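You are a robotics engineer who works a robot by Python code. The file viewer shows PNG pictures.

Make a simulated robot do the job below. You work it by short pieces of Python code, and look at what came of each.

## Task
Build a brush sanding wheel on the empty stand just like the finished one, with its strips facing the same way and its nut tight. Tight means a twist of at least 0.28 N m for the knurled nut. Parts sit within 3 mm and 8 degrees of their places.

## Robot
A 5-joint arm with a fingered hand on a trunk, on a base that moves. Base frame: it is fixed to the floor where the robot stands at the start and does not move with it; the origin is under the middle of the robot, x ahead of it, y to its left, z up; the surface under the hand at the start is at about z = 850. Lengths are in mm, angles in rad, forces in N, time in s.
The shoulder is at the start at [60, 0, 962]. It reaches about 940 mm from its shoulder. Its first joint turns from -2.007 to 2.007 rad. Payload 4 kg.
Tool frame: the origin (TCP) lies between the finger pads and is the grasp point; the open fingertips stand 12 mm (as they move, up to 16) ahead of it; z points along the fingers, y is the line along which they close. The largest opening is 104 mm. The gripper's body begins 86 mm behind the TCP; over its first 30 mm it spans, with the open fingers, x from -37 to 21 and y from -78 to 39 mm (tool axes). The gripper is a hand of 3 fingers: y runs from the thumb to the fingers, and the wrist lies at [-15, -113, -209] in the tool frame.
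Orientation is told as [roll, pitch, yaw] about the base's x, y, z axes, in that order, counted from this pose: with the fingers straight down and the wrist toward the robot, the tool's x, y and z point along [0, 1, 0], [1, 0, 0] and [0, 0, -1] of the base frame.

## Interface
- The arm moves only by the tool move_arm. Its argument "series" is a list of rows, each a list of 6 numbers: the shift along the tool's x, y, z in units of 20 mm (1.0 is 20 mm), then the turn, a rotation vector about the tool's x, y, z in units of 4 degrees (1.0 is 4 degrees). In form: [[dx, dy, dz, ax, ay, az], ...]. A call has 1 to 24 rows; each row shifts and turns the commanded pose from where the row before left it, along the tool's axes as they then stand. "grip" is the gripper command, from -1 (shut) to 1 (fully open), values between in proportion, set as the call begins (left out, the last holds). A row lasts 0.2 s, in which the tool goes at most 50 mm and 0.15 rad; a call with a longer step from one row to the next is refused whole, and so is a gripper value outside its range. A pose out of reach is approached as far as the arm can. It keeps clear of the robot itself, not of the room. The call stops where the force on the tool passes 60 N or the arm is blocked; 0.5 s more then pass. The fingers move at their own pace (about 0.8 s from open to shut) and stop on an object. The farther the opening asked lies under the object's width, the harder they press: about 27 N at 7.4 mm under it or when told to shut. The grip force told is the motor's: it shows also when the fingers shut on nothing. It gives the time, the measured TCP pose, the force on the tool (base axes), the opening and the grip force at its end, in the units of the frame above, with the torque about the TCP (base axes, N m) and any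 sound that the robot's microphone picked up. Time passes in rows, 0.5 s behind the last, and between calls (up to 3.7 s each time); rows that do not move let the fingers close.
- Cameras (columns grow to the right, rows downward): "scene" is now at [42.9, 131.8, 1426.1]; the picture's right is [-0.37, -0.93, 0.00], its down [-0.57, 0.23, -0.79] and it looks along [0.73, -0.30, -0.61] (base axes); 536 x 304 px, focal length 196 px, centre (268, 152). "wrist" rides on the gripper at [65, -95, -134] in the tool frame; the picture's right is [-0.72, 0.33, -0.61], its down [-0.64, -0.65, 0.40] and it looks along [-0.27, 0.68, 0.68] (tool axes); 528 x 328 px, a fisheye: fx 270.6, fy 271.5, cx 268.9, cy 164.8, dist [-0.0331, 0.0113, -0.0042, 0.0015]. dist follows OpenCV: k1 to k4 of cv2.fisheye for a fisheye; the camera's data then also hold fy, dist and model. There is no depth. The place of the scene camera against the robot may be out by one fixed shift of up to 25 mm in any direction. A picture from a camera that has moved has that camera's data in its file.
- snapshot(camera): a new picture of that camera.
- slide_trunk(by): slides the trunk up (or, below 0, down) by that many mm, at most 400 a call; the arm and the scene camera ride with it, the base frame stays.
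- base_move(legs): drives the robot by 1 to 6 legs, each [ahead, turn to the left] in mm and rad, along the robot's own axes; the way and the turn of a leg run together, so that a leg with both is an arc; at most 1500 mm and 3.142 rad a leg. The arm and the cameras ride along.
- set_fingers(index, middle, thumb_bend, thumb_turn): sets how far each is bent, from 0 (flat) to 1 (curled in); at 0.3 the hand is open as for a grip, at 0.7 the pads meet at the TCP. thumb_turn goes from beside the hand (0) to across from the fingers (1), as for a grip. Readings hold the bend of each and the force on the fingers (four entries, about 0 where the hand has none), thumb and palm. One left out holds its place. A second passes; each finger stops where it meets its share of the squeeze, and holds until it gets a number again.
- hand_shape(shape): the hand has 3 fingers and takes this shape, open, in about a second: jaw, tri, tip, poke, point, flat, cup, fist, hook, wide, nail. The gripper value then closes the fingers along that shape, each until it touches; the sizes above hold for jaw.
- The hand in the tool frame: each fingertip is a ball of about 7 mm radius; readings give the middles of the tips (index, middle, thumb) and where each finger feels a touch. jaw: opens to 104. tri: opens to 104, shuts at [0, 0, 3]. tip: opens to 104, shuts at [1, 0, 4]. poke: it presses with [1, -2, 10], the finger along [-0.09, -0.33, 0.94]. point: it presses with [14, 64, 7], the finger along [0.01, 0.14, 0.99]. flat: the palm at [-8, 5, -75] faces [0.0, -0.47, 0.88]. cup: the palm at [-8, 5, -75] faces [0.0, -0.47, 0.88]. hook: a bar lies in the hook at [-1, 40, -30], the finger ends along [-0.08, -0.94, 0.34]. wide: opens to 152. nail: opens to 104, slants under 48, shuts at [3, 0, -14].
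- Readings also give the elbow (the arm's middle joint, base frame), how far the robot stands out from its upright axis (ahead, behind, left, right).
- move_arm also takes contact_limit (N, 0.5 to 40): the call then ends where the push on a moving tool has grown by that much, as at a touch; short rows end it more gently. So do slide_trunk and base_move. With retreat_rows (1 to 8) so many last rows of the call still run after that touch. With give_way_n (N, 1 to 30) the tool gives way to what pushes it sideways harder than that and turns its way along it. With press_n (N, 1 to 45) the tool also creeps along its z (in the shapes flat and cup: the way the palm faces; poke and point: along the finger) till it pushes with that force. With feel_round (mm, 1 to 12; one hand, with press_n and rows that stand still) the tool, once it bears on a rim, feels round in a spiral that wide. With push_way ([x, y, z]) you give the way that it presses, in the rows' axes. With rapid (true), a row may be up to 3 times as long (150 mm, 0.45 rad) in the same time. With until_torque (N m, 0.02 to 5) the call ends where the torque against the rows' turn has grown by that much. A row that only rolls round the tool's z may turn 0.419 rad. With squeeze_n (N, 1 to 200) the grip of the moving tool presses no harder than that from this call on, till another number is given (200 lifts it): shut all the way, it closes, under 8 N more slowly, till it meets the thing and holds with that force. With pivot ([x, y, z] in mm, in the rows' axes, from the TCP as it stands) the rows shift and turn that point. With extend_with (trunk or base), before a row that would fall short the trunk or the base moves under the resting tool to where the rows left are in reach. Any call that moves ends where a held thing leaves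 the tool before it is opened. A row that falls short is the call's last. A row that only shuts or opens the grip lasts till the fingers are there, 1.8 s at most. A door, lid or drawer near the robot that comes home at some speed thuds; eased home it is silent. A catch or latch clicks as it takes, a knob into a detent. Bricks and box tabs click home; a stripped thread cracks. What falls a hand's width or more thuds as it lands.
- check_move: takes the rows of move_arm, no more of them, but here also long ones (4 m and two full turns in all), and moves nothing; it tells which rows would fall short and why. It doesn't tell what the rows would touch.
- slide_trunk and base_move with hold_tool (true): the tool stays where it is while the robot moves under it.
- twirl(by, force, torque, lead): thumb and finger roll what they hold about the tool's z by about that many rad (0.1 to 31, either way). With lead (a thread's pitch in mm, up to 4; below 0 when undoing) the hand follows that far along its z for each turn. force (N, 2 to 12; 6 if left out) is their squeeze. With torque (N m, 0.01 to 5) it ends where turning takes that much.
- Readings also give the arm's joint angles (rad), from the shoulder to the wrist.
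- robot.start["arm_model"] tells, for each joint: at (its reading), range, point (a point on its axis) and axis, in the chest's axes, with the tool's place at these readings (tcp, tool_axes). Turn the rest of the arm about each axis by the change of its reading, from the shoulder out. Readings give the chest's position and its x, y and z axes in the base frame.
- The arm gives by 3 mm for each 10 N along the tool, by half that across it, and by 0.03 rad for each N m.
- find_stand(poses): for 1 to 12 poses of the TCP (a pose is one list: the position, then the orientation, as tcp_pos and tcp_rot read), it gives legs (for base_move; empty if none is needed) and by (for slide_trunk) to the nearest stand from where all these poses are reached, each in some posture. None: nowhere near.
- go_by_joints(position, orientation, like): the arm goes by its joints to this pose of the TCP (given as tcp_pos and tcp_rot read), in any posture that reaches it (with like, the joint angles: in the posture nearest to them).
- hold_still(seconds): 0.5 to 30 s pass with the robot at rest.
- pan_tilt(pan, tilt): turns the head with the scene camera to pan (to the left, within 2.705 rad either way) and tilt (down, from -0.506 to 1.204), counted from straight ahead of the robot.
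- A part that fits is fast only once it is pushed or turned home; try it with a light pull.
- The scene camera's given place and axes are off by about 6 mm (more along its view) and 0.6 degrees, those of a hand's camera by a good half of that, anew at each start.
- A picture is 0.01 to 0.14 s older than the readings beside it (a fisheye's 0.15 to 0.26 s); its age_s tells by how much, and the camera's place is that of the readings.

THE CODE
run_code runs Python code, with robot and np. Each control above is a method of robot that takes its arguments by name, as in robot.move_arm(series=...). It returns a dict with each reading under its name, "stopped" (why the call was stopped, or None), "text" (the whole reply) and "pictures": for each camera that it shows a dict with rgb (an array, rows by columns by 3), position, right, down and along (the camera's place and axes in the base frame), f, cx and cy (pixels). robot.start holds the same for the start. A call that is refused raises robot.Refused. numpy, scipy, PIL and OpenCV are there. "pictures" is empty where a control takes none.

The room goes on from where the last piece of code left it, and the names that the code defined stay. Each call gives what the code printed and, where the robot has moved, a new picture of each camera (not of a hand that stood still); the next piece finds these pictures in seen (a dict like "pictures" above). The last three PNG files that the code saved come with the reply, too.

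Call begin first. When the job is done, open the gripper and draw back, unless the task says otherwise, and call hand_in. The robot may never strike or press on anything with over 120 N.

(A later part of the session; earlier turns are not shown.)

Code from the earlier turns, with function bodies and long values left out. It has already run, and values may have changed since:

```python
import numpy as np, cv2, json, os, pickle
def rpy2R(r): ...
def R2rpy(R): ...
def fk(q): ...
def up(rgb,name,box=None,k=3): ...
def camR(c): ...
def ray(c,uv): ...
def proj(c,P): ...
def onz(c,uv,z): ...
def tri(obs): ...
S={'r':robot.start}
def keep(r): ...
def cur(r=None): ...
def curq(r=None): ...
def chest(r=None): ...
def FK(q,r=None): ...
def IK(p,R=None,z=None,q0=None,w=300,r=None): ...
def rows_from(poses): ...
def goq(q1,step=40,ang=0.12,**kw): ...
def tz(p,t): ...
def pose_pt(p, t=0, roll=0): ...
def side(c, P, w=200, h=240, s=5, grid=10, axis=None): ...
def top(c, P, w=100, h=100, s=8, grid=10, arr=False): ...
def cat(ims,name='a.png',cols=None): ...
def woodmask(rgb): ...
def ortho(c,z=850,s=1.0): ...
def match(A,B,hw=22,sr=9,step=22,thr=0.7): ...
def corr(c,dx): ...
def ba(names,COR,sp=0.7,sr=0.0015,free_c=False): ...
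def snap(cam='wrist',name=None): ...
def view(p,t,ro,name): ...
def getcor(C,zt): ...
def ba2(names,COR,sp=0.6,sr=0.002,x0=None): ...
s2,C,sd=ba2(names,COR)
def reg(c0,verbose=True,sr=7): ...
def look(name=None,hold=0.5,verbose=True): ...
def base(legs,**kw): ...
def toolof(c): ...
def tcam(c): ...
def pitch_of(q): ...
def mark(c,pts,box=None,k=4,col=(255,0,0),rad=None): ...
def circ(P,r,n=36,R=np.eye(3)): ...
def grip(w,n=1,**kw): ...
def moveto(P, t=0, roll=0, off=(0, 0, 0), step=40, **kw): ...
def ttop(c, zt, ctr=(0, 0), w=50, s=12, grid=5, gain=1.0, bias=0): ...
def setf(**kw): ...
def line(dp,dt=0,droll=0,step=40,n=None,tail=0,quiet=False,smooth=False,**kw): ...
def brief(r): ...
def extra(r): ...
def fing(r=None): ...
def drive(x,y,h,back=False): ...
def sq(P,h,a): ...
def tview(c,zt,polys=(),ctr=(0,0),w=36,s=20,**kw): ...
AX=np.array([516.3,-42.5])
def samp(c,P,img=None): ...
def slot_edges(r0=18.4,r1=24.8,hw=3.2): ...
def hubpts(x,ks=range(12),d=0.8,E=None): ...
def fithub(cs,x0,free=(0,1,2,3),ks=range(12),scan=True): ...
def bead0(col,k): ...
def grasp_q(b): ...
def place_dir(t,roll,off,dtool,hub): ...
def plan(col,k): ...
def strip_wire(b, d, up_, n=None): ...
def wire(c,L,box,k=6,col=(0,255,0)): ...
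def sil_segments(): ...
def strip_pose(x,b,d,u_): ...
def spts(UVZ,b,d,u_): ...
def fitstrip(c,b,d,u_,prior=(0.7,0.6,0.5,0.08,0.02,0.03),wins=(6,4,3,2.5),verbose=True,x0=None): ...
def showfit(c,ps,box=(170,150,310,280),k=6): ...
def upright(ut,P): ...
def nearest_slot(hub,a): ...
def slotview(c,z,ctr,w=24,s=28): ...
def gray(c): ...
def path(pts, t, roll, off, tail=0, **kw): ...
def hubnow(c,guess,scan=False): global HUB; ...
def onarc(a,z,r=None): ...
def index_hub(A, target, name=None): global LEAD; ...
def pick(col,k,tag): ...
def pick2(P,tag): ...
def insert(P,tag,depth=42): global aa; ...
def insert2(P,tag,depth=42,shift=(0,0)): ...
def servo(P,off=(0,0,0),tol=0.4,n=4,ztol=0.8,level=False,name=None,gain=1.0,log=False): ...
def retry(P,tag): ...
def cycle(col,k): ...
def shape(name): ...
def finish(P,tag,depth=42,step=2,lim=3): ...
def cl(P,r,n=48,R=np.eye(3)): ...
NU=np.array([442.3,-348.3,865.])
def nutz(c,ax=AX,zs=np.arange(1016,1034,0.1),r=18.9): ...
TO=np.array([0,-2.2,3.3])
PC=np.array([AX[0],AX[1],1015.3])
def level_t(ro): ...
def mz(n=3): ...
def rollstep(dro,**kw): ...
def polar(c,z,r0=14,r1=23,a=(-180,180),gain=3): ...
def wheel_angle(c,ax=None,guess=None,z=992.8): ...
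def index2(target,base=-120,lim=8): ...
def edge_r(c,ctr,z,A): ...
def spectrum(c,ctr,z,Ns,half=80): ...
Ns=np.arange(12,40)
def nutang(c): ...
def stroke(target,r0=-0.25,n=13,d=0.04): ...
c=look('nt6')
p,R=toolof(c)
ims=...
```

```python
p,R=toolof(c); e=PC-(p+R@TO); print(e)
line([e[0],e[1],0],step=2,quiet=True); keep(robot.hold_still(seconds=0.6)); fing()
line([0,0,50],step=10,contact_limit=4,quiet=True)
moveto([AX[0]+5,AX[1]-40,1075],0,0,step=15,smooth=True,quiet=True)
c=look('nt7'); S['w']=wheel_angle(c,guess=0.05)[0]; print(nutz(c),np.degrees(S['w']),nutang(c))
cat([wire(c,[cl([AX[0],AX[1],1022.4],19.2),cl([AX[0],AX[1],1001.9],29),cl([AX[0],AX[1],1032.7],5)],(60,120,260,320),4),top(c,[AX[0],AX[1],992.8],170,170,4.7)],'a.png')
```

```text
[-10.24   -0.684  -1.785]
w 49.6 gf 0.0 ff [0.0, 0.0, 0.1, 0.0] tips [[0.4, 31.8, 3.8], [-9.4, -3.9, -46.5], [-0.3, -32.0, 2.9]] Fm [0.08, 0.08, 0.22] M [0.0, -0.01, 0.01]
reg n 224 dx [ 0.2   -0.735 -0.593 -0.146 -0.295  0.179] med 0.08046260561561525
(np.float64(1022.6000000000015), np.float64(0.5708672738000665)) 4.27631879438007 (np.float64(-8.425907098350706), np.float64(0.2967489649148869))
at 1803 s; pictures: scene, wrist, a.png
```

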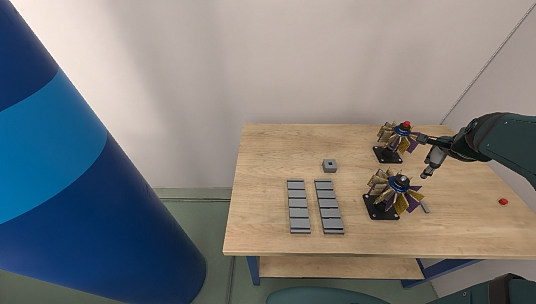

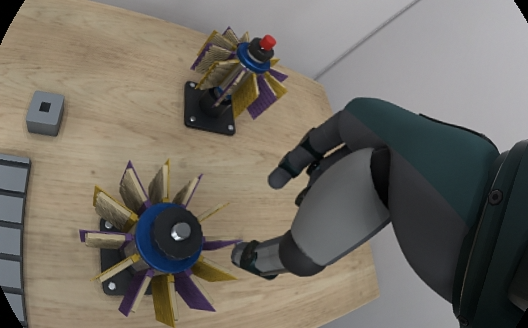

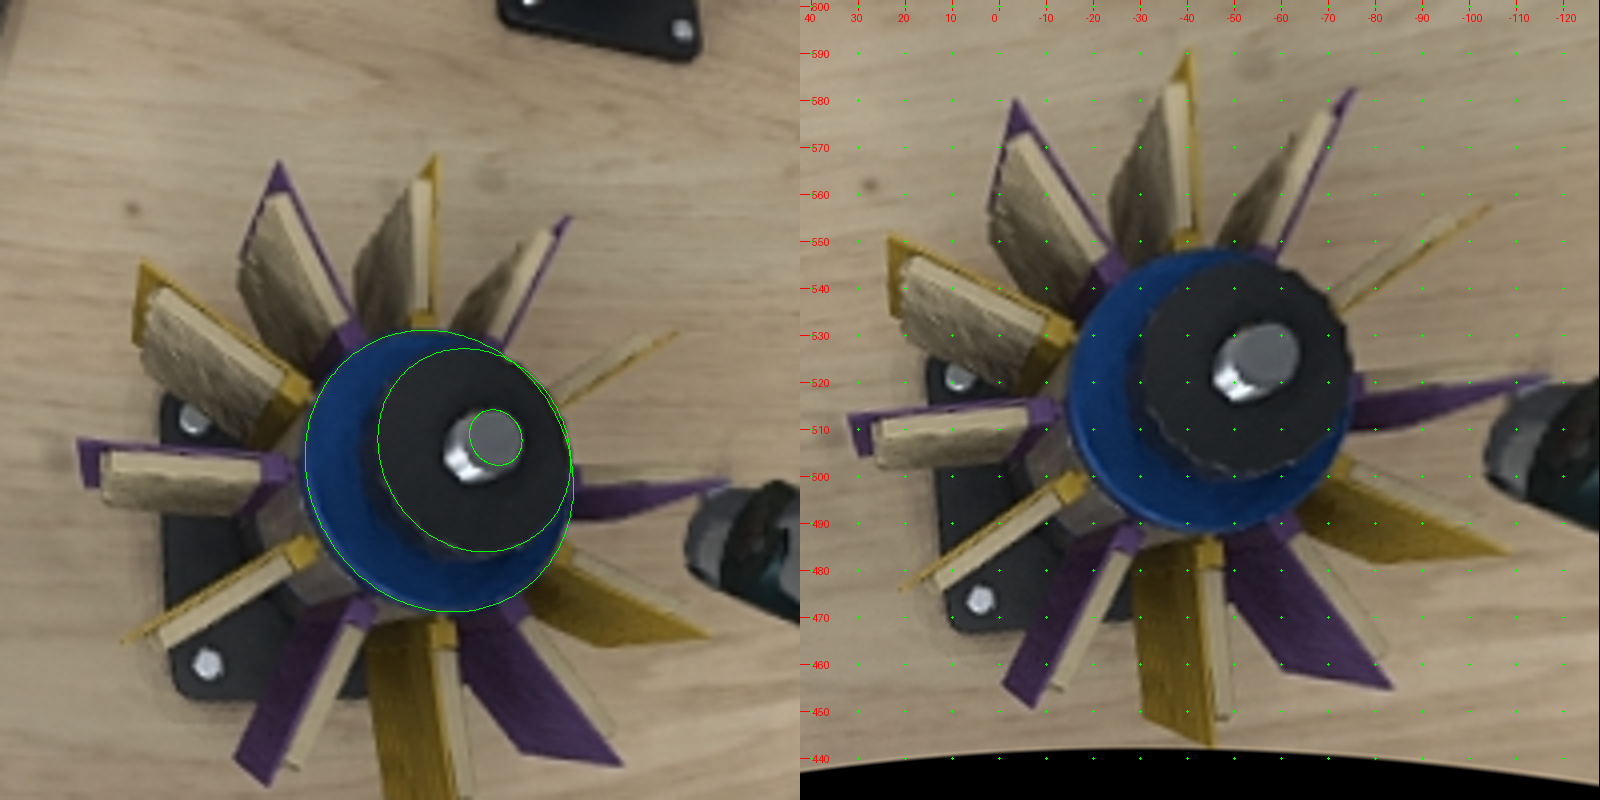

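```python
grip(80,n=2); shape('tri'); grip(52,n=3); keep(robot.hold_still(seconds=1)); fing()
TO=np.array([0,-2.0,3.5]); PC=np.array([AX[0],AX[1],1015.3])
moveto(PC+[0,0,50],level_t(-0.17),-0.17,off=TO,step=15,smooth=True,quiet=True)
c=servo(PC+[0,0,50],off=TO,tol=1,ztol=2,n=2)
r=line([0,0,-50],step=6,contact_limit=3,quiet=True)
def swing(dro,n=4,**kw):
    q0=curq(); p0,R=FK(q0); cp=p0+R@TO; poses=[FK(q0)]
    for k in range(1,n+1):
        ro=q0[4]+dro*k/n; t=pitch_of(q0)+level_t(ro)-level_t(q0[4])
        for _ in range(3): q,e=pose_pt(cp-R@TO,t,ro); R=FK(q)[1]
        poses.append(FK(q))
    r=keep(robot.move_arm(series=rows_from(poses),**kw))
    for l in r['text'].split('\n'):
        if 'sound' in l or 'stopped' in l: print(l)
    return r
def state(tag=None):
    c=look(tag,verbose=False); p,R=toolof(c); S['w']=wheel_angle(c,guess=S['w'])[0]
    print('   hand off',p+R@TO-PC,'roll %.3f wheel %.1f'%(curq()[4],np.degrees(S['w'])),'nut %.1f %.2f'%nutang(c)); return c
def qstroke(r0=-0.17,dro=0.34,sq=24):
    moveto(PC,level_t(r0),r0,off=TO,n=6,contact_limit=4,quiet=True)
    c=servo(PC,off=TO,tol=0.35,ztol=0.6,n=8,gain=0.6); state()
    grip(0,n=5,squeeze_n=sq); keep(robot.hold_still(seconds=3)); fing(); print('   M,F',*mz(2))
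    r=swing(dro); print('   end of swing M',r['moment'],'F',r['contact_force']); M,F=mz(4); print('   HELD Mz %.3f'%M[2],M[:2],F); fing(); c=state('qs1')
    grip(52,n=5); keep(robot.hold_still(seconds=0.8)); c2=state('qs2')
    cat([up(k['rgb'],None,(170,130,350,310),4) for k in (c,c2)],'a.png'); return M[2]
if not r['stopped']: qstroke()
```

```text
w 50.8 gf 0.0 ff [0.0, 0.0, 0.0, 0.0] tips [[8.0, 31.0, 4.2], [-9.1, 32.9, 2.5], [-0.2, -33.4, 3.5]] Fm [-0.13, 0.12, 0.21] M [0.02, 0.02, 0.02]
servo err [ 0.622  0.334 -0.273] it 0 nreg 229 rpy [-0.103  0.006 -0.319]
servo err [ 0.253  0.233 -0.097] it 2 nreg 158 rpy [-0.104 -0.001 -0.319]
   hand off [-0.277 -0.218  0.094] roll -0.171 wheel 4.5 nut -6.8 0.42
w 29.3 gf 16.1 ff [10.7, 8.2, 16.9, 0.0] tips [[8.8, 19.0, 3.7], [-7.9, 20.0, 3.9], [-0.1, -27.4, 2.9]] Fm [1.1, 0.71, 0.5] M [0.01, -0.02, -0.03]
   M,F [ 0.013 -0.027  0.001] [1.215 0.52  0.565]
   end of swing M [-0.1, 0.07, 0.32] F [2.0, 1.1, 0.4]
   HELD Mz 0.391 [-0.076  0.059] [ 0.483 -1.328  0.28 ]
w 27.9 gf 24.0 ff [14.4, 11.8, 21.8, 0.1] tips [[9.1, 19.2, 4.3], [-8.9, 20.6, 3.7], [-1.1, -26.6, 3.0]] Fm [-0.25, -3.29, 0.2] M [-0.08, 0.02, 0.4]
   hand off [ 0.597  1.145 -0.306] roll 0.157 wheel -0.6 nut 5.1 0.04
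   hand off [-0.375 -0.104 -0.252] roll 0.164 wheel -0.5 nut 2.6 0.36
at 1831 s; pictures: scene, wrist, a.png
```

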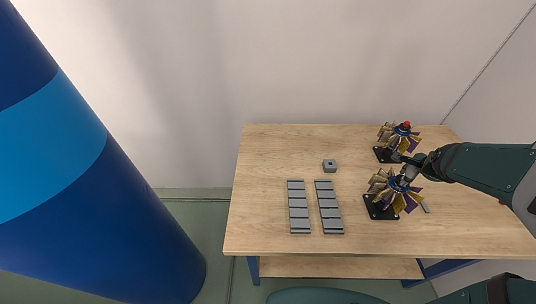

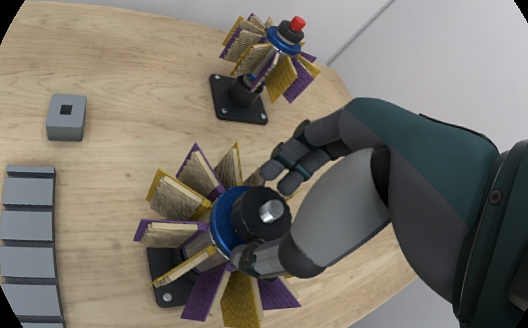

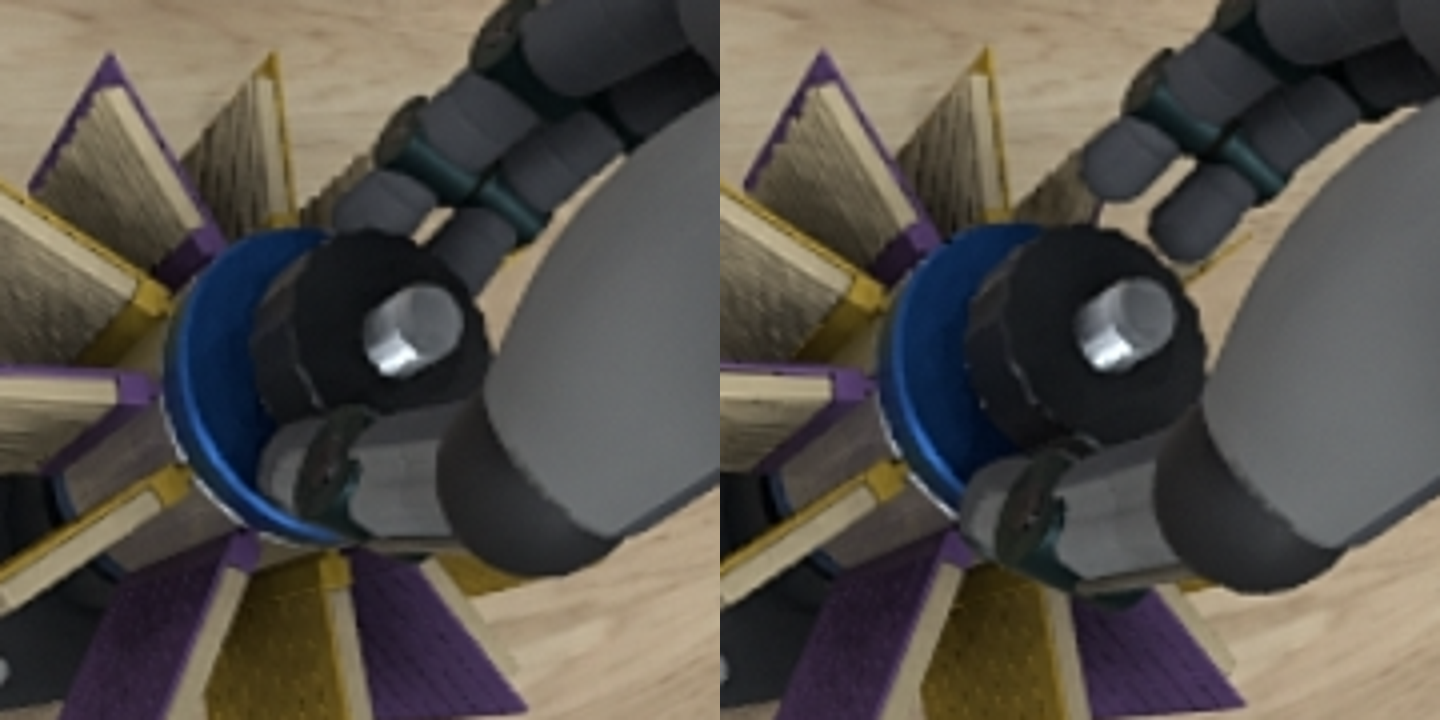

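```python
qstroke(sq=26)
```

```text
servo err [-0.12  -0.135 -0.388] it 8 nreg 166 rpy [-0.1    0.006 -0.322]
   hand off [0.212 0.068 0.349] roll -0.166 wheel -0.5 nut 3.4 0.29
w 27.8 gf 25.6 ff [14.7, 12.4, 25.1, 0.1] tips [[8.4, 18.7, 4.2], [-9.3, 19.9, 3.7], [-0.1, -27.2, 2.3]] Fm [0.57, 0.21, 0.24] M [-0.03, -0.06, -0.02]
   M,F [-0.005 -0.039  0.03 ] [ 0.5   -0.065  0.125]
   end of swing M [-0.12, 0.02, 0.39] F [2.4, 0.7, 0.7]
   HELD Mz 0.403 [-0.118  0.012] [ 1.432 -1.362  0.335]
w 26.3 gf 25.7 ff [14.8, 13.3, 23.3, 0.0] tips [[9.8, 18.9, 4.3], [-7.9, 21.1, 4.5], [-0.7, -26.9, 2.8]] Fm [0.92, -2.02, 0.18] M [-0.14, 0.01, 0.4]
   hand off [0.935 1.808 0.2  ] roll 0.166 wheel -3.5 nut -2.8 0.35
   hand off [-0.256  0.359  0.232] roll 0.173 wheel -3.4 nut -0.8 0.24
at 1855 s; pictures: scene, wrist, a.png
```

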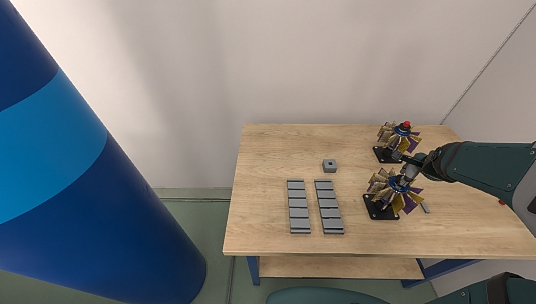

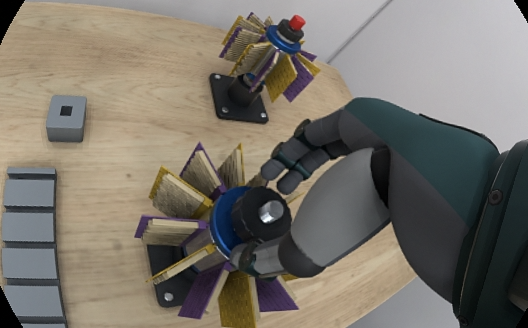

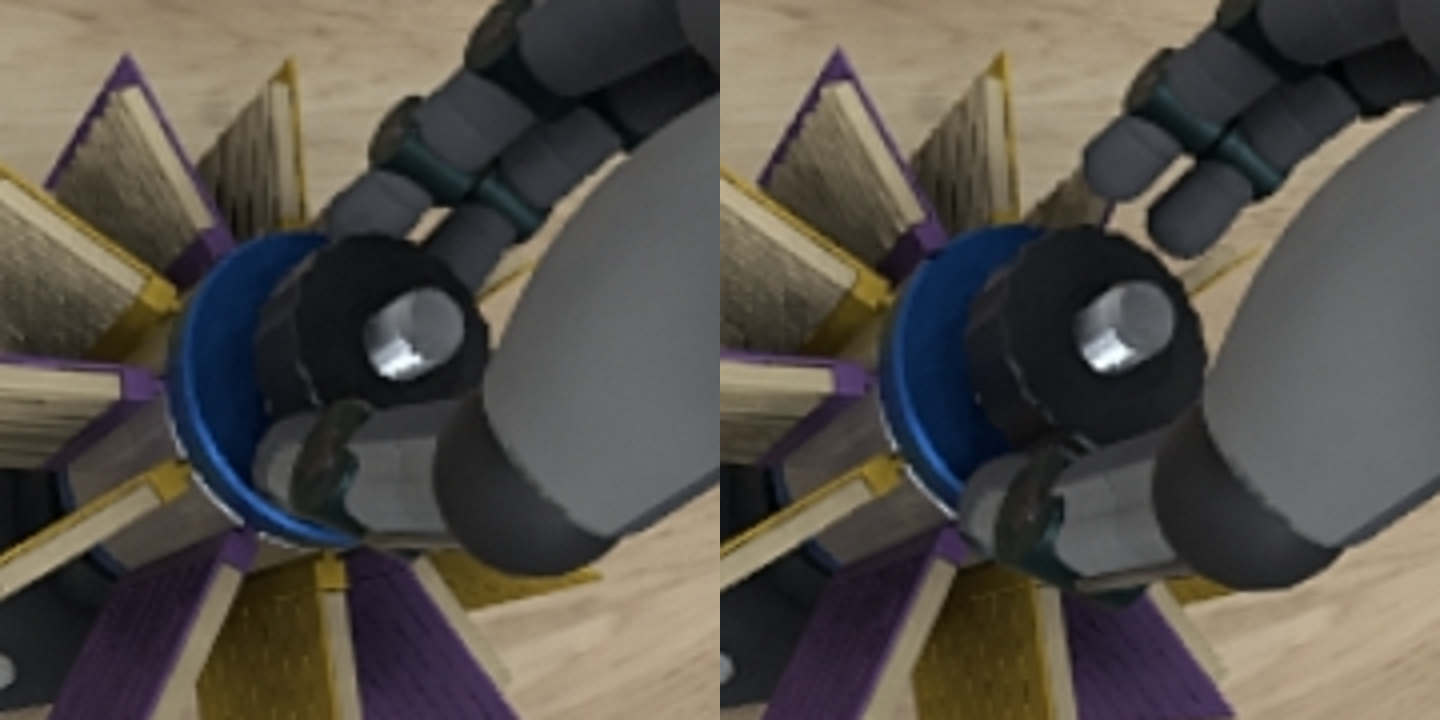

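```python
qstroke(r0=-0.28,dro=0.55,sq=30)
```

```text
servo err [-0.338  0.038  0.154] it 3 nreg 133 rpy [-0.172  0.002 -0.22 ]
   hand off [ 0.327 -0.044 -0.179] roll -0.281 wheel -3.3 nut -2.1 0.35
w 26.6 gf 27.2 ff [12.9, 11.8, 26.4, 0.1] tips [[9.8, 18.5, 4.3], [-9.7, 20.6, 3.4], [-0.3, -27.9, 2.9]] Fm [0.2, -0.39, 0.24] M [-0.01, -0.05, -0.02]
   M,F [ 0.01  -0.05   0.035] [-0.19  -0.005 -0.14 ]
   end of swing M [-0.15, 0.05, 0.52] F [1.7, 0.8, -0.1]
   HELD Mz 0.254 [-0.124 -0.021] [ 6.178 -1.137  0.152]
w 10.9 gf 26.7 ff [0.0, 13.6, 20.3, 0.1] tips [[8.0, 7.7, 3.2], [-8.9, 11.2, 3.1], [14.9, 3.7, -4.6]] Fm [18.28, -1.54, 0.41] M [-0.06, -0.03, 0.01]
   hand off [ 7.048 -2.977  0.935] roll 0.269 wheel 1.9 nut 8.2 17.38
   hand off [19.17  -6.987  5.252] roll 0.283 wheel 5.6 nut -0.8 0.98
at 1875 s; pictures: scene, wrist, a.png
```

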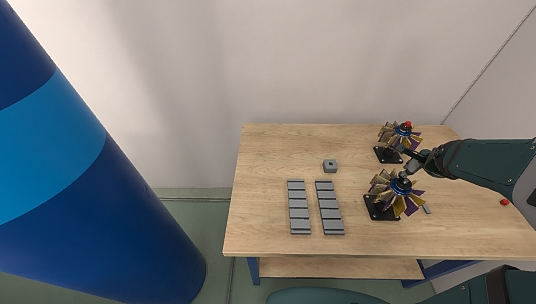

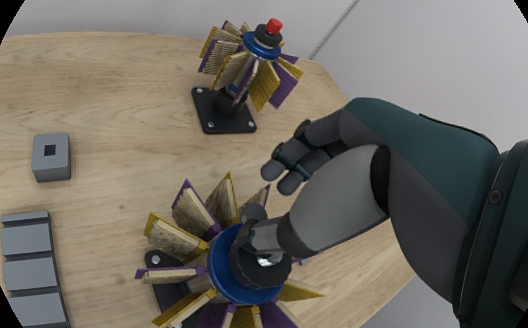

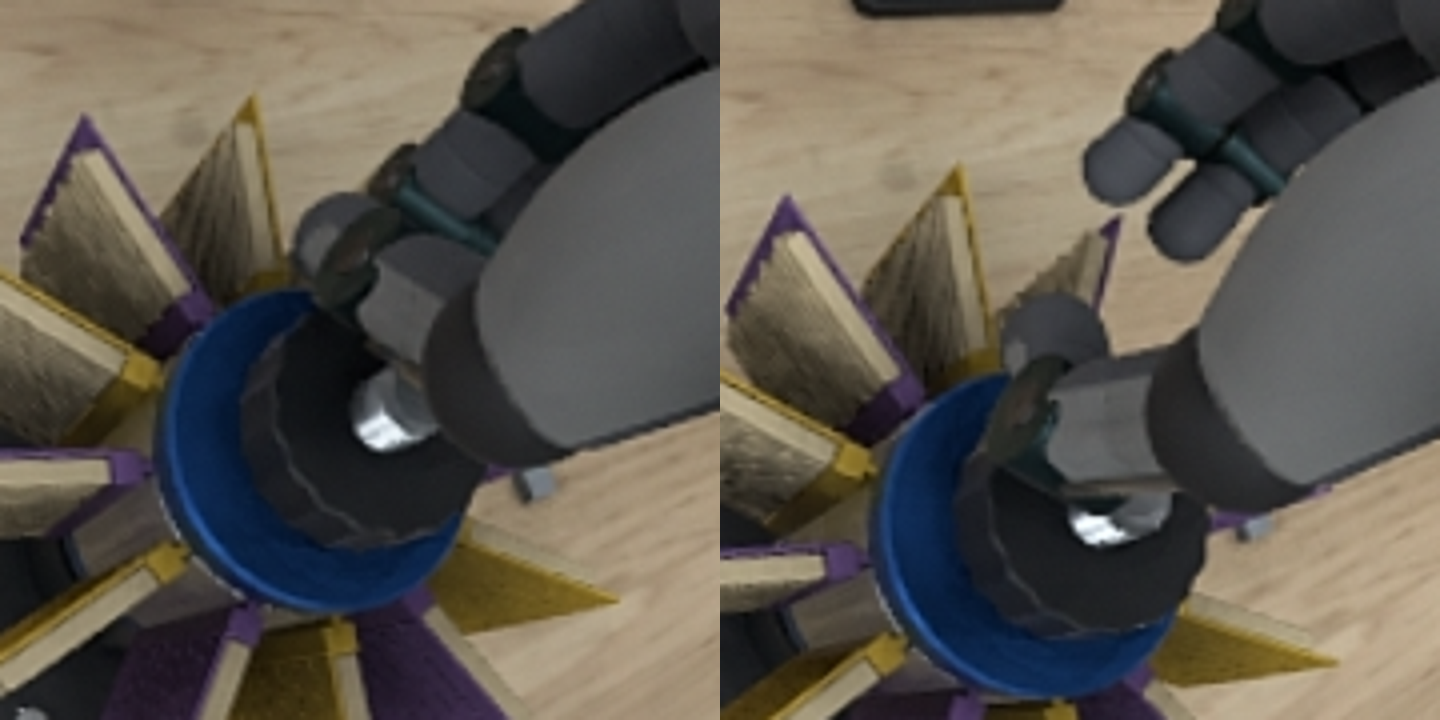

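```python
print(S['r']['text']); c=C['qs2']; p,R=toolof(c)
print('tips world',[p+R@np.array(t) for t in S['r']['fingertips']])
print('touch world',[None if t is None else p+R@np.array(t) for t in (S['r'].get('touch') or [])])
wire(c,[cl([AX[0],AX[1],1022.4],19.2),cl([AX[0],AX[1],1001.9],29),cl([AX[0],AX[1],1032.7],5)],(130,140,330,328),4).save('a.png')
```

```text
time_s: 1875.4
tcp_pos: [537.5, -51.6, 1024.4]
tcp_rot: [0.175, -0.017, -0.721]
contact_force: [39.4, 8.0, 3.9]
mean force: [39.42, 8.1, 3.17]
moment: [0.08, -0.08, -0.56]
gripper_width: 55.3
gripper_force: 0.0
shape: tri
bend: [0.5, 0.5, 0.44, 0.98]
finger forces: [0.1, 0.0, 0.0, 0.1, 40.0, 0.1]
fingertips: [[8.2, 33.6, 4.2], [-8.9, 32.5, 2.5], [8.5, -10.6, -3.8]]
touch: [-, -, [2.6, -15.7, 2.3]]
joint angles: [0.499, -0.075, 0.0, 2.297, 0.0, 0.234, 0.283]
elbow: [143.0, 133.1, 1412.7]
trunk travel left (down, up): [-583.0, 407.0]
robot x, y, heading: [70.7, 133.0, 0.003]
stands out: [514.0, 286.0, 326.0, 326.0]
chest position: [74.5, 138.3, 1070.9]
chest axes: [[1.0, 0.0032, -0.0043], [-0.0032, 1.0, -0.001], [0.0043, 0.001, 1.0]]
head pan, tilt: [0.101, 0.801]
tips world [array([ 567.624,  -66.797, 1021.812]), array([ 555.511,  -78.963, 1020.483]), array([ 533.591,  -38.4  , 1029.098])]
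touch world [None, None, array([ 526.706,  -38.67 , 1021.988])]
at 1875 s; pictures: a.png
```

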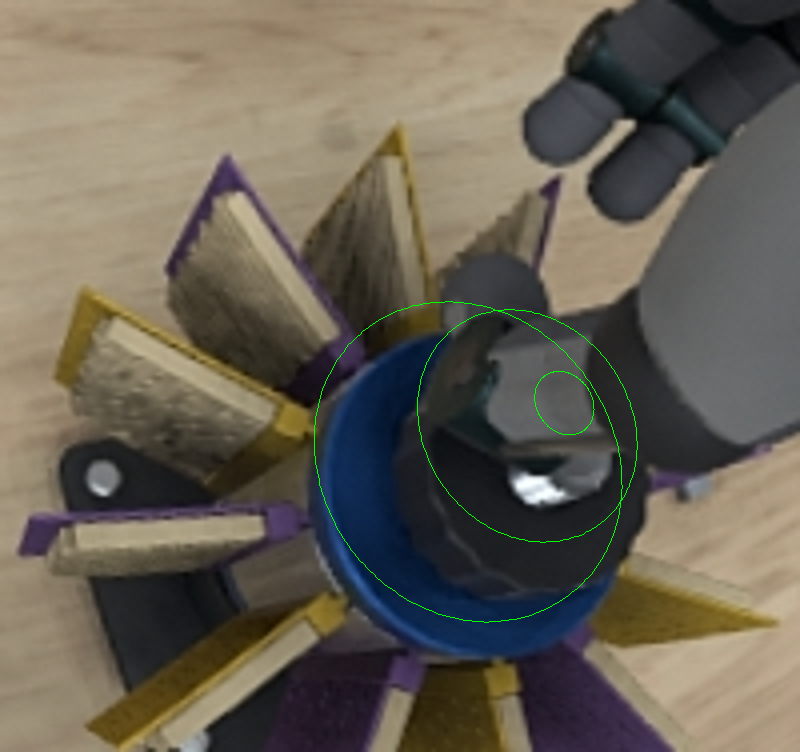

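```python
for i in range(8):
    F=np.array(S['r']['contact_force']); 
    if np.linalg.norm(F)<2 and S['r']['finger forces'][4]<1: break
    d=np.array([F[0],F[1],0]); d=d/np.linalg.norm(d)
    r=line(d*9,n=3,quiet=True); print(r['tcp_pos'],'F',r['contact_force'],'thumb',r['fingertips'][2],r['finger forces'],r['stopped'])
c=look('qs3'); p,R=toolof(c); print('tips world',[p+R@np.array(t) for t in S['r']['fingertips']])
wire(c,[cl([AX[0],AX[1],1022.4],19.2),cl([AX[0],AX[1],1001.9],29),cl([AX[0],AX[1],1032.7],5)],(130,140,330,328),4).save('a.png')
```

```text
[537.2, -45.4, 1022.7] F [36.0, 6.5, 9.4] thumb [4.3, -7.2, -5.2] [0.0, 0.0, 0.1, 0.0, 36.1, 0.0] None
[543.3, -43.0, 1022.4] F [28.1, 1.4, 8.9] thumb [-0.6, -11.0, -5.7] [0.0, 0.0, 0.1, 0.0, 28.3, 0.0] None
[549.5, -43.9, 1024.0] F [18.3, -4.4, 11.4] thumb [-1.6, -17.0, -4.5] [0.0, 0.1, 0.0, 0.0, 20.4, 0.1] None
[553.0, -41.1, 1018.3] F [0.6, 0.9, 0.7] thumb [-0.6, -34.1, 1.4] [0.0, 0.1, 0.0, 0.0, 0.7, 0.0] None
reg n 203 dx [ 0.287 -1.061 -0.627 -0.054 -0.355 -0.026] med 0.08405649081248878
tips world [array([ 585.059,  -54.366, 1015.376]), array([ 573.576,  -67.143, 1014.197]), array([ 528.501,  -19.983, 1015.133])]
at 1881 s; pictures: scene, wrist, a.png
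```

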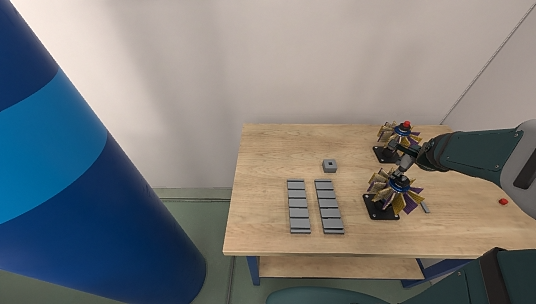

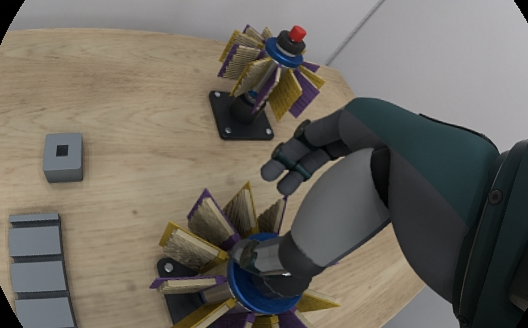

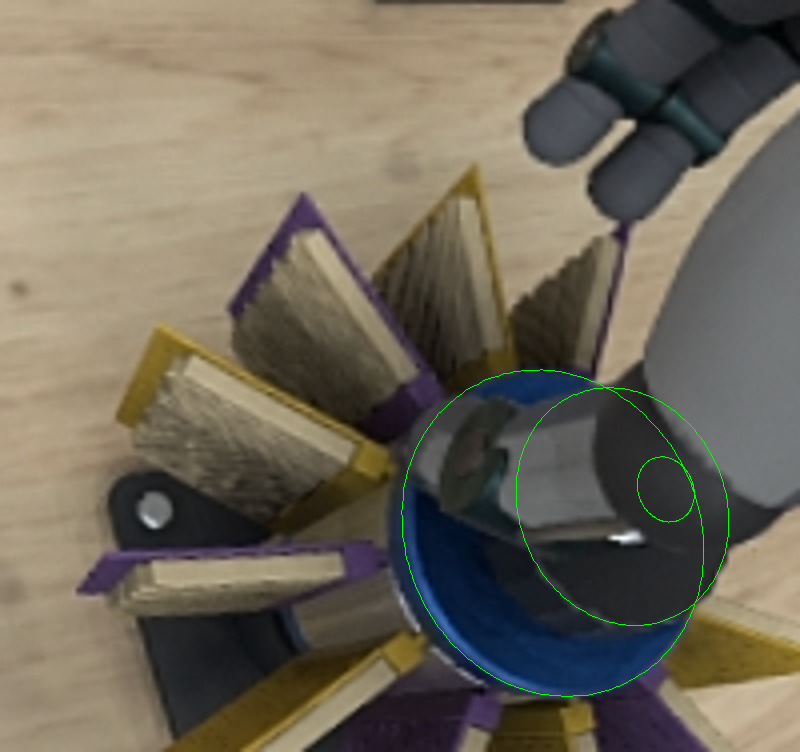

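```python
line([3,4,2],n=2,quiet=True)
r=line([0,0,55],step=8,contact_limit=4,quiet=True)
moveto([AX[0]+5,AX[1]-40,1075],0,0,step=15,smooth=True,quiet=True)
c=look('nt8'); S['w']=wheel_angle(c,guess=0.0)[0]; print(nutz(c),np.degrees(S['w']),nutang(c)); fing()
cat([wire(c,[cl([AX[0],AX[1],1022.4],19.2),cl([AX[0],AX[1],1001.9],29),cl([AX[0],AX[1],1032.7],5)],(60,120,260,320),4),top(c,[AX[0],AX[1],992.8],170,170,4.7)],'a.png')
cat([top(k,[AX[0],AX[1]+10,859],160,160,4.5) for k in (C['nt7'],c)],'b.png')
```

```text
reg n 212 dx [ 0.432  0.377 -0.509 -0.182 -0.122  0.165] med 0.07019205685101326
(np.float64(1022.4000000000015), np.float64(0.5259625578457251)) -2.8868247219744823 (np.float64(-8.412011952194113), np.float64(0.30505897062535015))
w 51.9 gf 0.1 ff [0.0, 0.1, 0.0, 0.0] tips [[8.2, 33.6, 4.2], [-8.9, 32.5, 2.5], [0.0, -34.2, 3.5]] Fm [-0.42, -0.16, 0.04] M [0.03, 0.05, -0.01]
at 1887 s; pictures: scene, wrist, a.png, b.png
```

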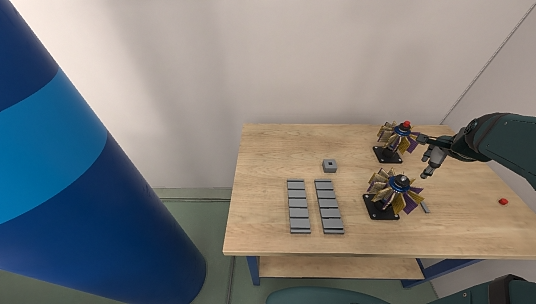

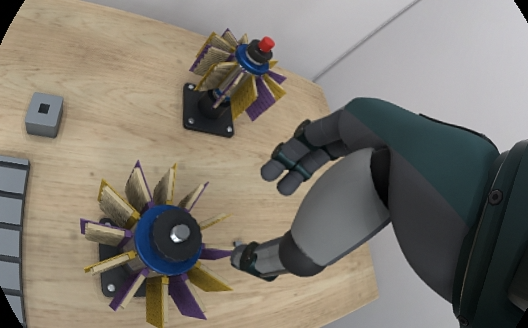

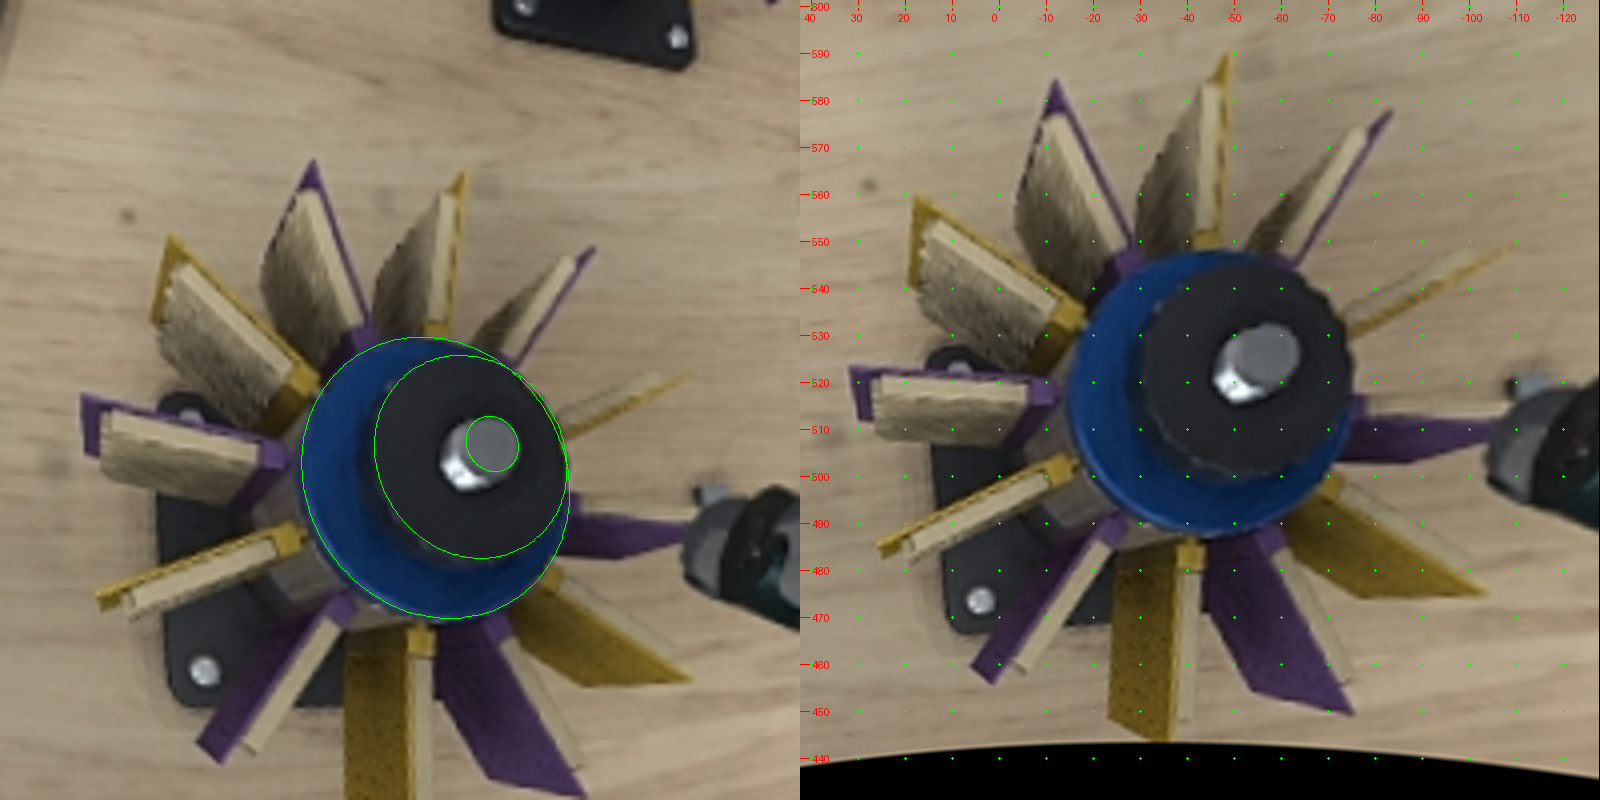

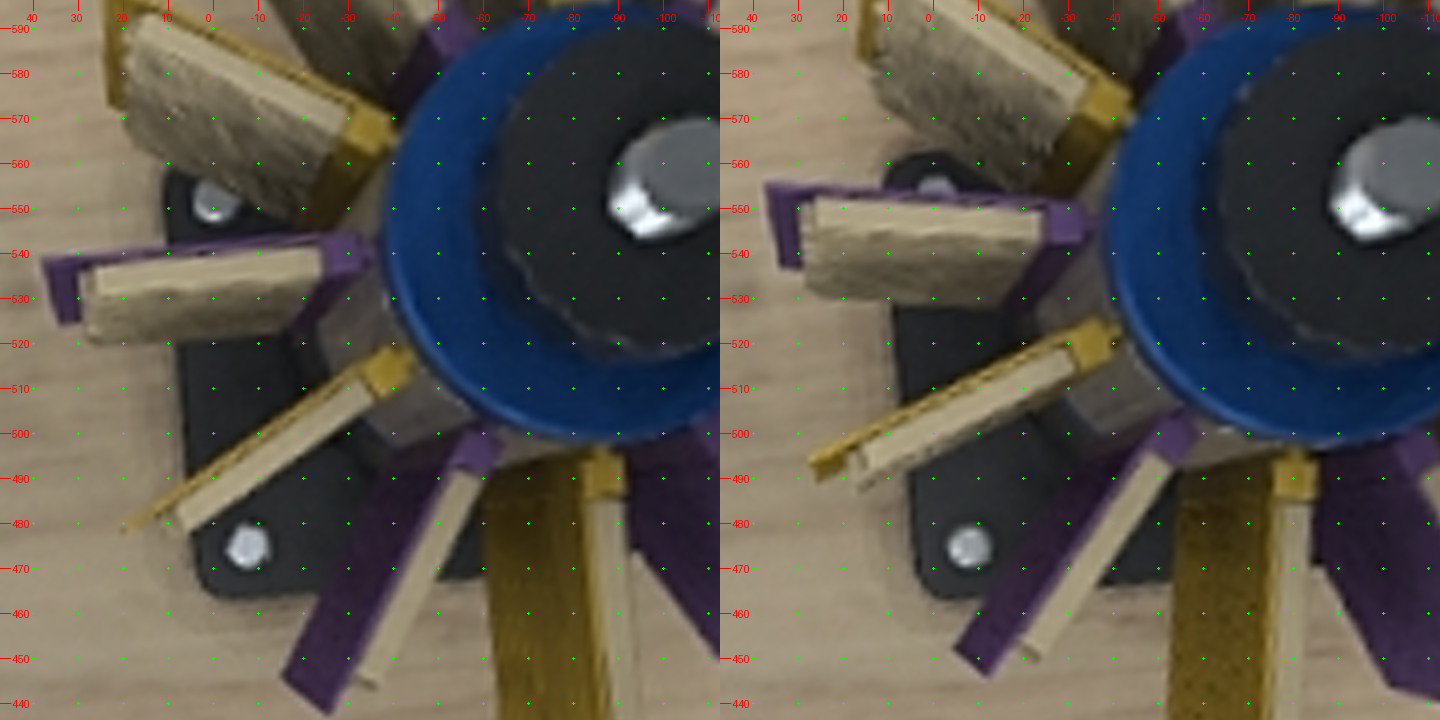

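```python
def vstroke(r0=-0.17,dro=0.34,sq=24):
    moveto(PC,level_t(r0),r0,off=TO,n=6,contact_limit=4,quiet=True)
    c=servo(PC,off=TO,tol=0.35,ztol=0.6,n=8,gain=0.6); state()
    grip(0,n=5,squeeze_n=sq); keep(robot.hold_still(seconds=3)); fing()
    r=swing(dro); print('   end of swing M',r['moment'],'F',r['contact_force'],'w',r['gripper_width'])
    M,F=mz(1); print('   HELD Mz %.3f'%M[2],M[:2],F,'w',S['r']['gripper_width'])
    if S['r']['fingertips'][2][1]>-20: print('slipped'); fing(); return None
    grip(52,n=5); keep(robot.hold_still(seconds=0.8)); c2=state('qs2'); return M[2]
moveto(PC+[0,0,50],level_t(-0.17),-0.17,off=TO,step=15,smooth=True,quiet=True)
c=servo(PC+[0,0,50],off=TO,tol=1,ztol=2,n=2)
r=line([0,0,-50],step=6,contact_limit=3,quiet=True)
if not r['stopped']:
    m=vstroke()
    if m is not None: m=vstroke()
```

```text
servo err [ 0.666  0.159 -0.811] it 0 nreg 228 rpy [-0.102  0.004 -0.32 ]
servo err [ 0.033 -0.007  0.235] it 2 nreg 164 rpy [-0.102  0.004 -0.321]
   hand off [-0.072  0.016 -0.241] roll -0.169 wheel -2.7 nut -7.6 0.20
w 29.1 gf 24.0 ff [11.8, 11.1, 23.2, 0.1] tips [[8.8, 19.9, 3.9], [-8.7, 20.0, 2.7], [-0.4, -27.3, 3.3]] Fm [-0.25, -0.26, 0.08] M [0.0, 0.05, 0.0]
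   end of swing M [-0.09, 0.1, 0.29] F [1.7, 2.9, 0.2] w 27.4
   HELD Mz 0.317 [-0.091  0.106] [ 1.81  3.05 -0.07] w 27.7
   hand off [ 0.137 -0.215  0.436] roll 0.169 wheel -5.7 nut 7.7 0.35
servo err [ 0.289 -0.241  0.097] it 8 nreg 162 rpy [-0.102  0.003 -0.319]
   hand off [-0.289  0.271 -0.03 ] roll -0.169 wheel -6.0 nut 8.8 0.27
w 27.5 gf 24.3 ff [14.0, 11.5, 23.5, 0.0] tips [[8.8, 18.8, 4.4], [-9.2, 19.7, 3.1], [0.1, -27.3, 3.0]] Fm [1.18, 0.95, 0.02] M [0.01, -0.03, 0.05]
   end of swing M [-0.08, -0.01, 0.42] F [0.5, 0.9, -0.3] w 27.1
   HELD Mz 0.482 [-0.111  0.045] [ 1.47  0.18 -0.05] w 27.1
   hand off [-0.225 -0.347  0.582] roll 0.168 wheel -6.9 nut 5.4 0.31
at 1926 s; pictures: scene, wrist
```

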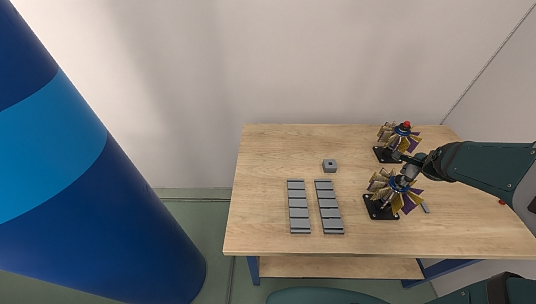

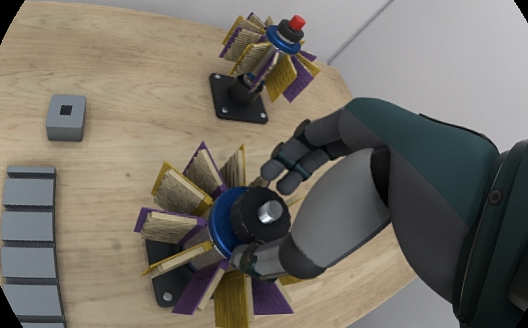

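```python
r=line([0,0,65],step=10,contact_limit=4,quiet=True)
moveto([520,-330,1085],0,0,step=30,smooth=True,quiet=True,grip=36/52-1)
moveto([535,-500,950],0,0,step=25,smooth=True,quiet=True)
c0=look('ca0')
CA=np.array([582,-497,866.5])
print(pose_pt([582,-497,864]))
moveto([578,-492,905],0,0,step=15,smooth=True,quiet=True)
c=look('ca1')
cat([top(c0,CA,50,50,12,grid=5),top(c,CA,50,50,12,grid=5)],'a.png')
```

```text
reg n 221 dx [ 0.615 -1.359 -0.569 -0.254 -0.417  0.038] med 0.04833210766074103
(array([0.974, 1.132, 0.849, 0.515, 0.   ]), np.float64(3.834010186200388e-13))
reg n 179 dx [ 0.145 -0.175 -0.206 -0.16  -0.291  0.062] med 0.041608027122777
at 1939 s; pictures: scene, wrist, a.png
```

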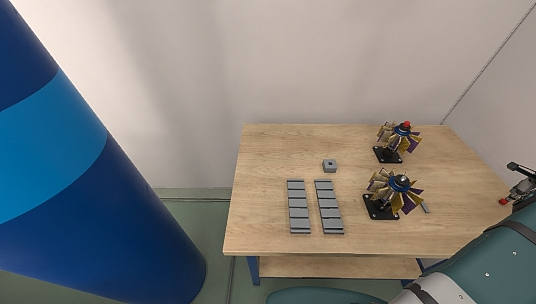

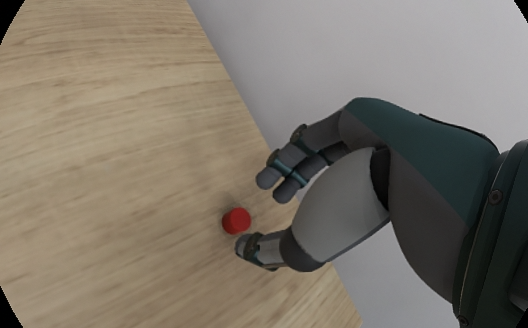

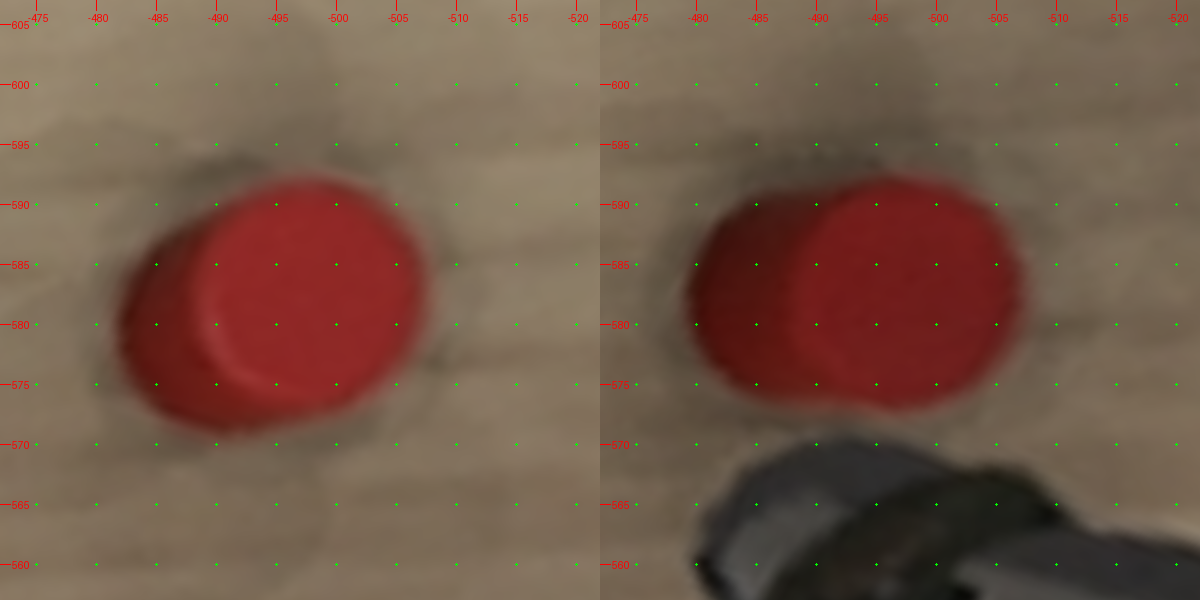

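```python
CA=np.array([582.4,-497.7,866.7]); CO=np.array([0,-1,0])
moveto([CA[0],CA[1],885],off=CO,step=8,quiet=True,grip=30/52-1)
c=servo([CA[0],CA[1],882],off=CO,tol=0.4,ztol=1.2,n=8,gain=0.6)
r=line([0,0,-16],step=3,contact_limit=2,quiet=True)
c=servo([CA[0],CA[1],864.2],off=CO,tol=0.4,ztol=0.6,n=8,gain=0.6,name='ca2'); fing()
grip(0,n=4,squeeze_n=7); keep(robot.hold_still(seconds=1)); fing(); print(S['r'].get('touch'))
c0=look('ca3'); p,R=toolof(c0); zt=(R.T@(CA-p))[2]; print(R.T@(CA-p))
line([0,0,15],step=5,quiet=True); c1=look('ca4'); fing()
keep(robot.hold_still(seconds=4)); c2=look('ca5'); fing(); print(S['r'].get('touch'))
cat([ttop(k,zt,w=50,s=12,gain=1.6) for k in (c0,c1,c2)],'a.png')
```

```text
servo err [ 0.103 -0.316  0.325] it 6 nreg 143 rpy [-0.001 -0.005 -0.971]
servo err [-0.121 -0.256 -0.325] it 1 nreg 117 rpy [-0.    -0.004 -0.97 ]
w 28.9 gf 0.0 ff [0.0, 0.1, 0.0, 0.0] tips [[8.4, 21.7, 3.4], [-9.0, 21.8, 4.7], [-0.2, -22.7, 3.4]] Fm [0.11, 0.2, 0.01] M [0.02, 0.03, 0.03]
w 14.0 gf 4.7 ff [2.3, 2.1, 4.0, 0.0] tips [[8.7, 12.4, 4.0], [-9.0, 13.8, 4.0], [-0.4, -14.8, 3.1]] Fm [-0.15, -0.03, 0.11] M [-0.01, -0.02, 0.0]
[[4.9, 8.2, 4.6], [-6.2, 9.2, 3.0], [0.2, -10.1, 3.3]]
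reg n 117 dx [-0.342 -1.862 -0.076 -0.258 -0.3    0.132] med 0.038018140385077004
[-0.275 -0.837 -2.122]
reg n 141 dx [ 0.007 -0.484  0.413  0.002 -0.192  0.073] med 0.0430236903815171
w 14.0 gf 5.3 ff [2.4, 2.2, 4.1, 0.1] tips [[8.7, 12.4, 4.0], [-9.0, 13.8, 4.0], [-0.4, -14.8, 3.1]] Fm [0.06, 0.13, 0.2] M [0.0, -0.01, -0.01]
reg n 138 dx [-0.125 -0.421  0.427 -0.009 -0.167  0.063] med 0.04500582888383064
w 14.0 gf 4.6 ff [2.3, 2.0, 3.9, 0.1] tips [[8.7, 12.4, 4.0], [-9.0, 13.8, 4.0], [-0.4, -14.8, 3.1]] Fm [0.09, -0.31, -0.07] M [0.01, 0.03, 0.02]
[[4.4, 8.1, 3.8], [-5.6, 8.6, 2.6], [-0.7, -10.7, 3.7]]
at 1958 s; pictures: scene, wrist, a.png
```

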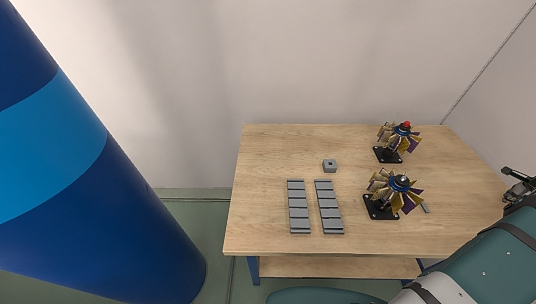

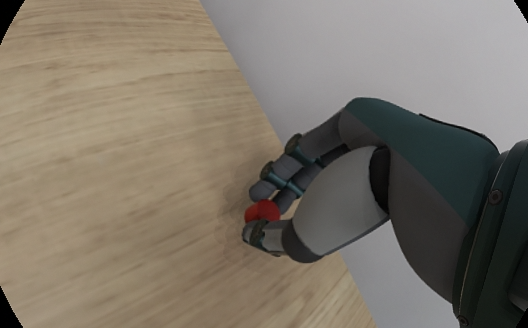

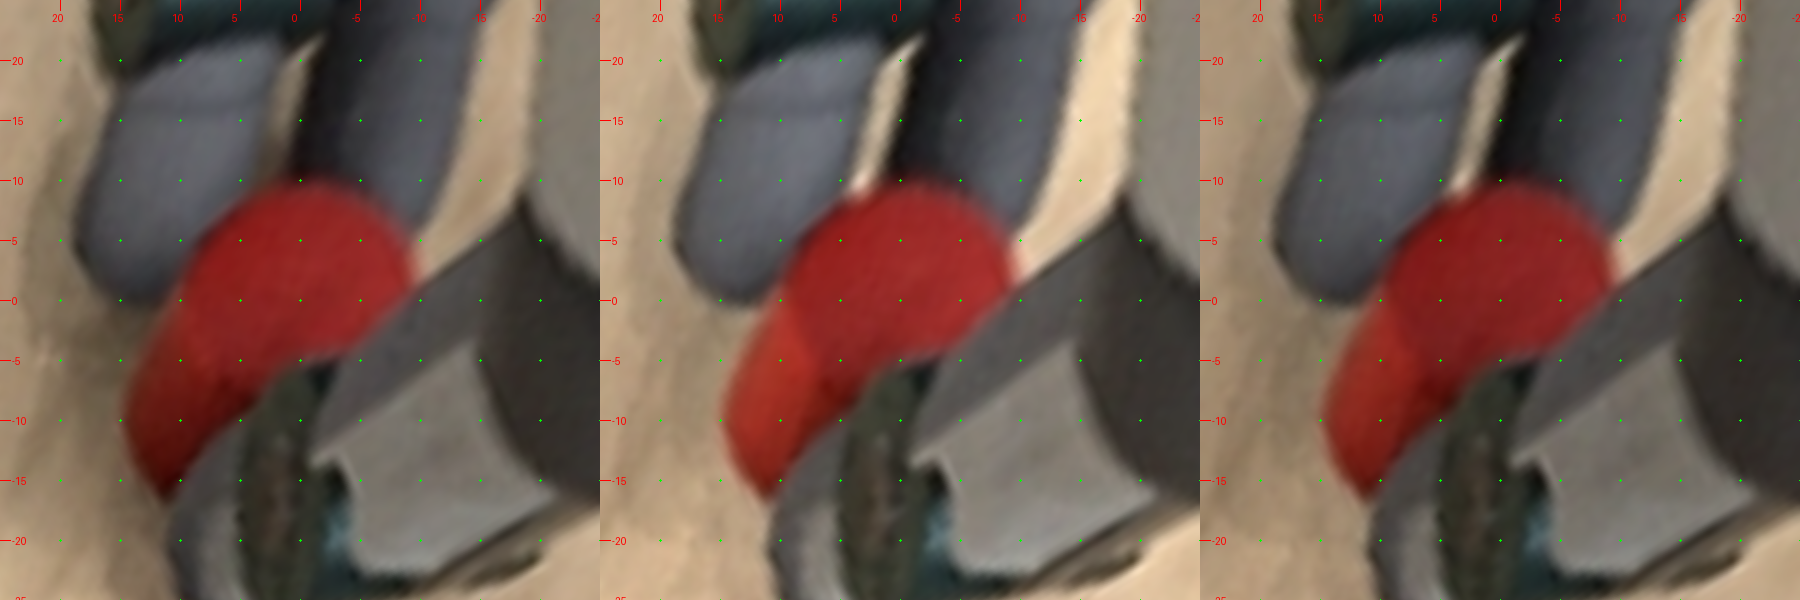

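```python
line([-35,50,200],step=25,smooth=True,quiet=True)
CB=np.array([-0.4,0.4,14.0])
moveto([AX[0],AX[1],1060],off=CB,step=25,smooth=True,quiet=True); fing()
c=look('ca6')
cat([wire(tcam(c),[cl([-0.4,0.4,-2.1],9.7),cl(CB,9.7)],(225,175,305,255),9),ttop(c,14,w=40,s=18,gain=1.3)],'a.png')
```

```text
w 13.7 gf 6.8 ff [3.1, 3.9, 5.9, 0.0] tips [[8.3, 11.0, 4.4], [-8.8, 13.3, 2.9], [0.6, -16.2, 2.1]] Fm None M [-0.01, -0.04, 0.0]
reg n 233 dx [ 1.618  0.102  0.169 -0.083 -0.237  0.089] med 0.06675994617081925
at 1966 s; pictures: scene, wrist, a.png
```

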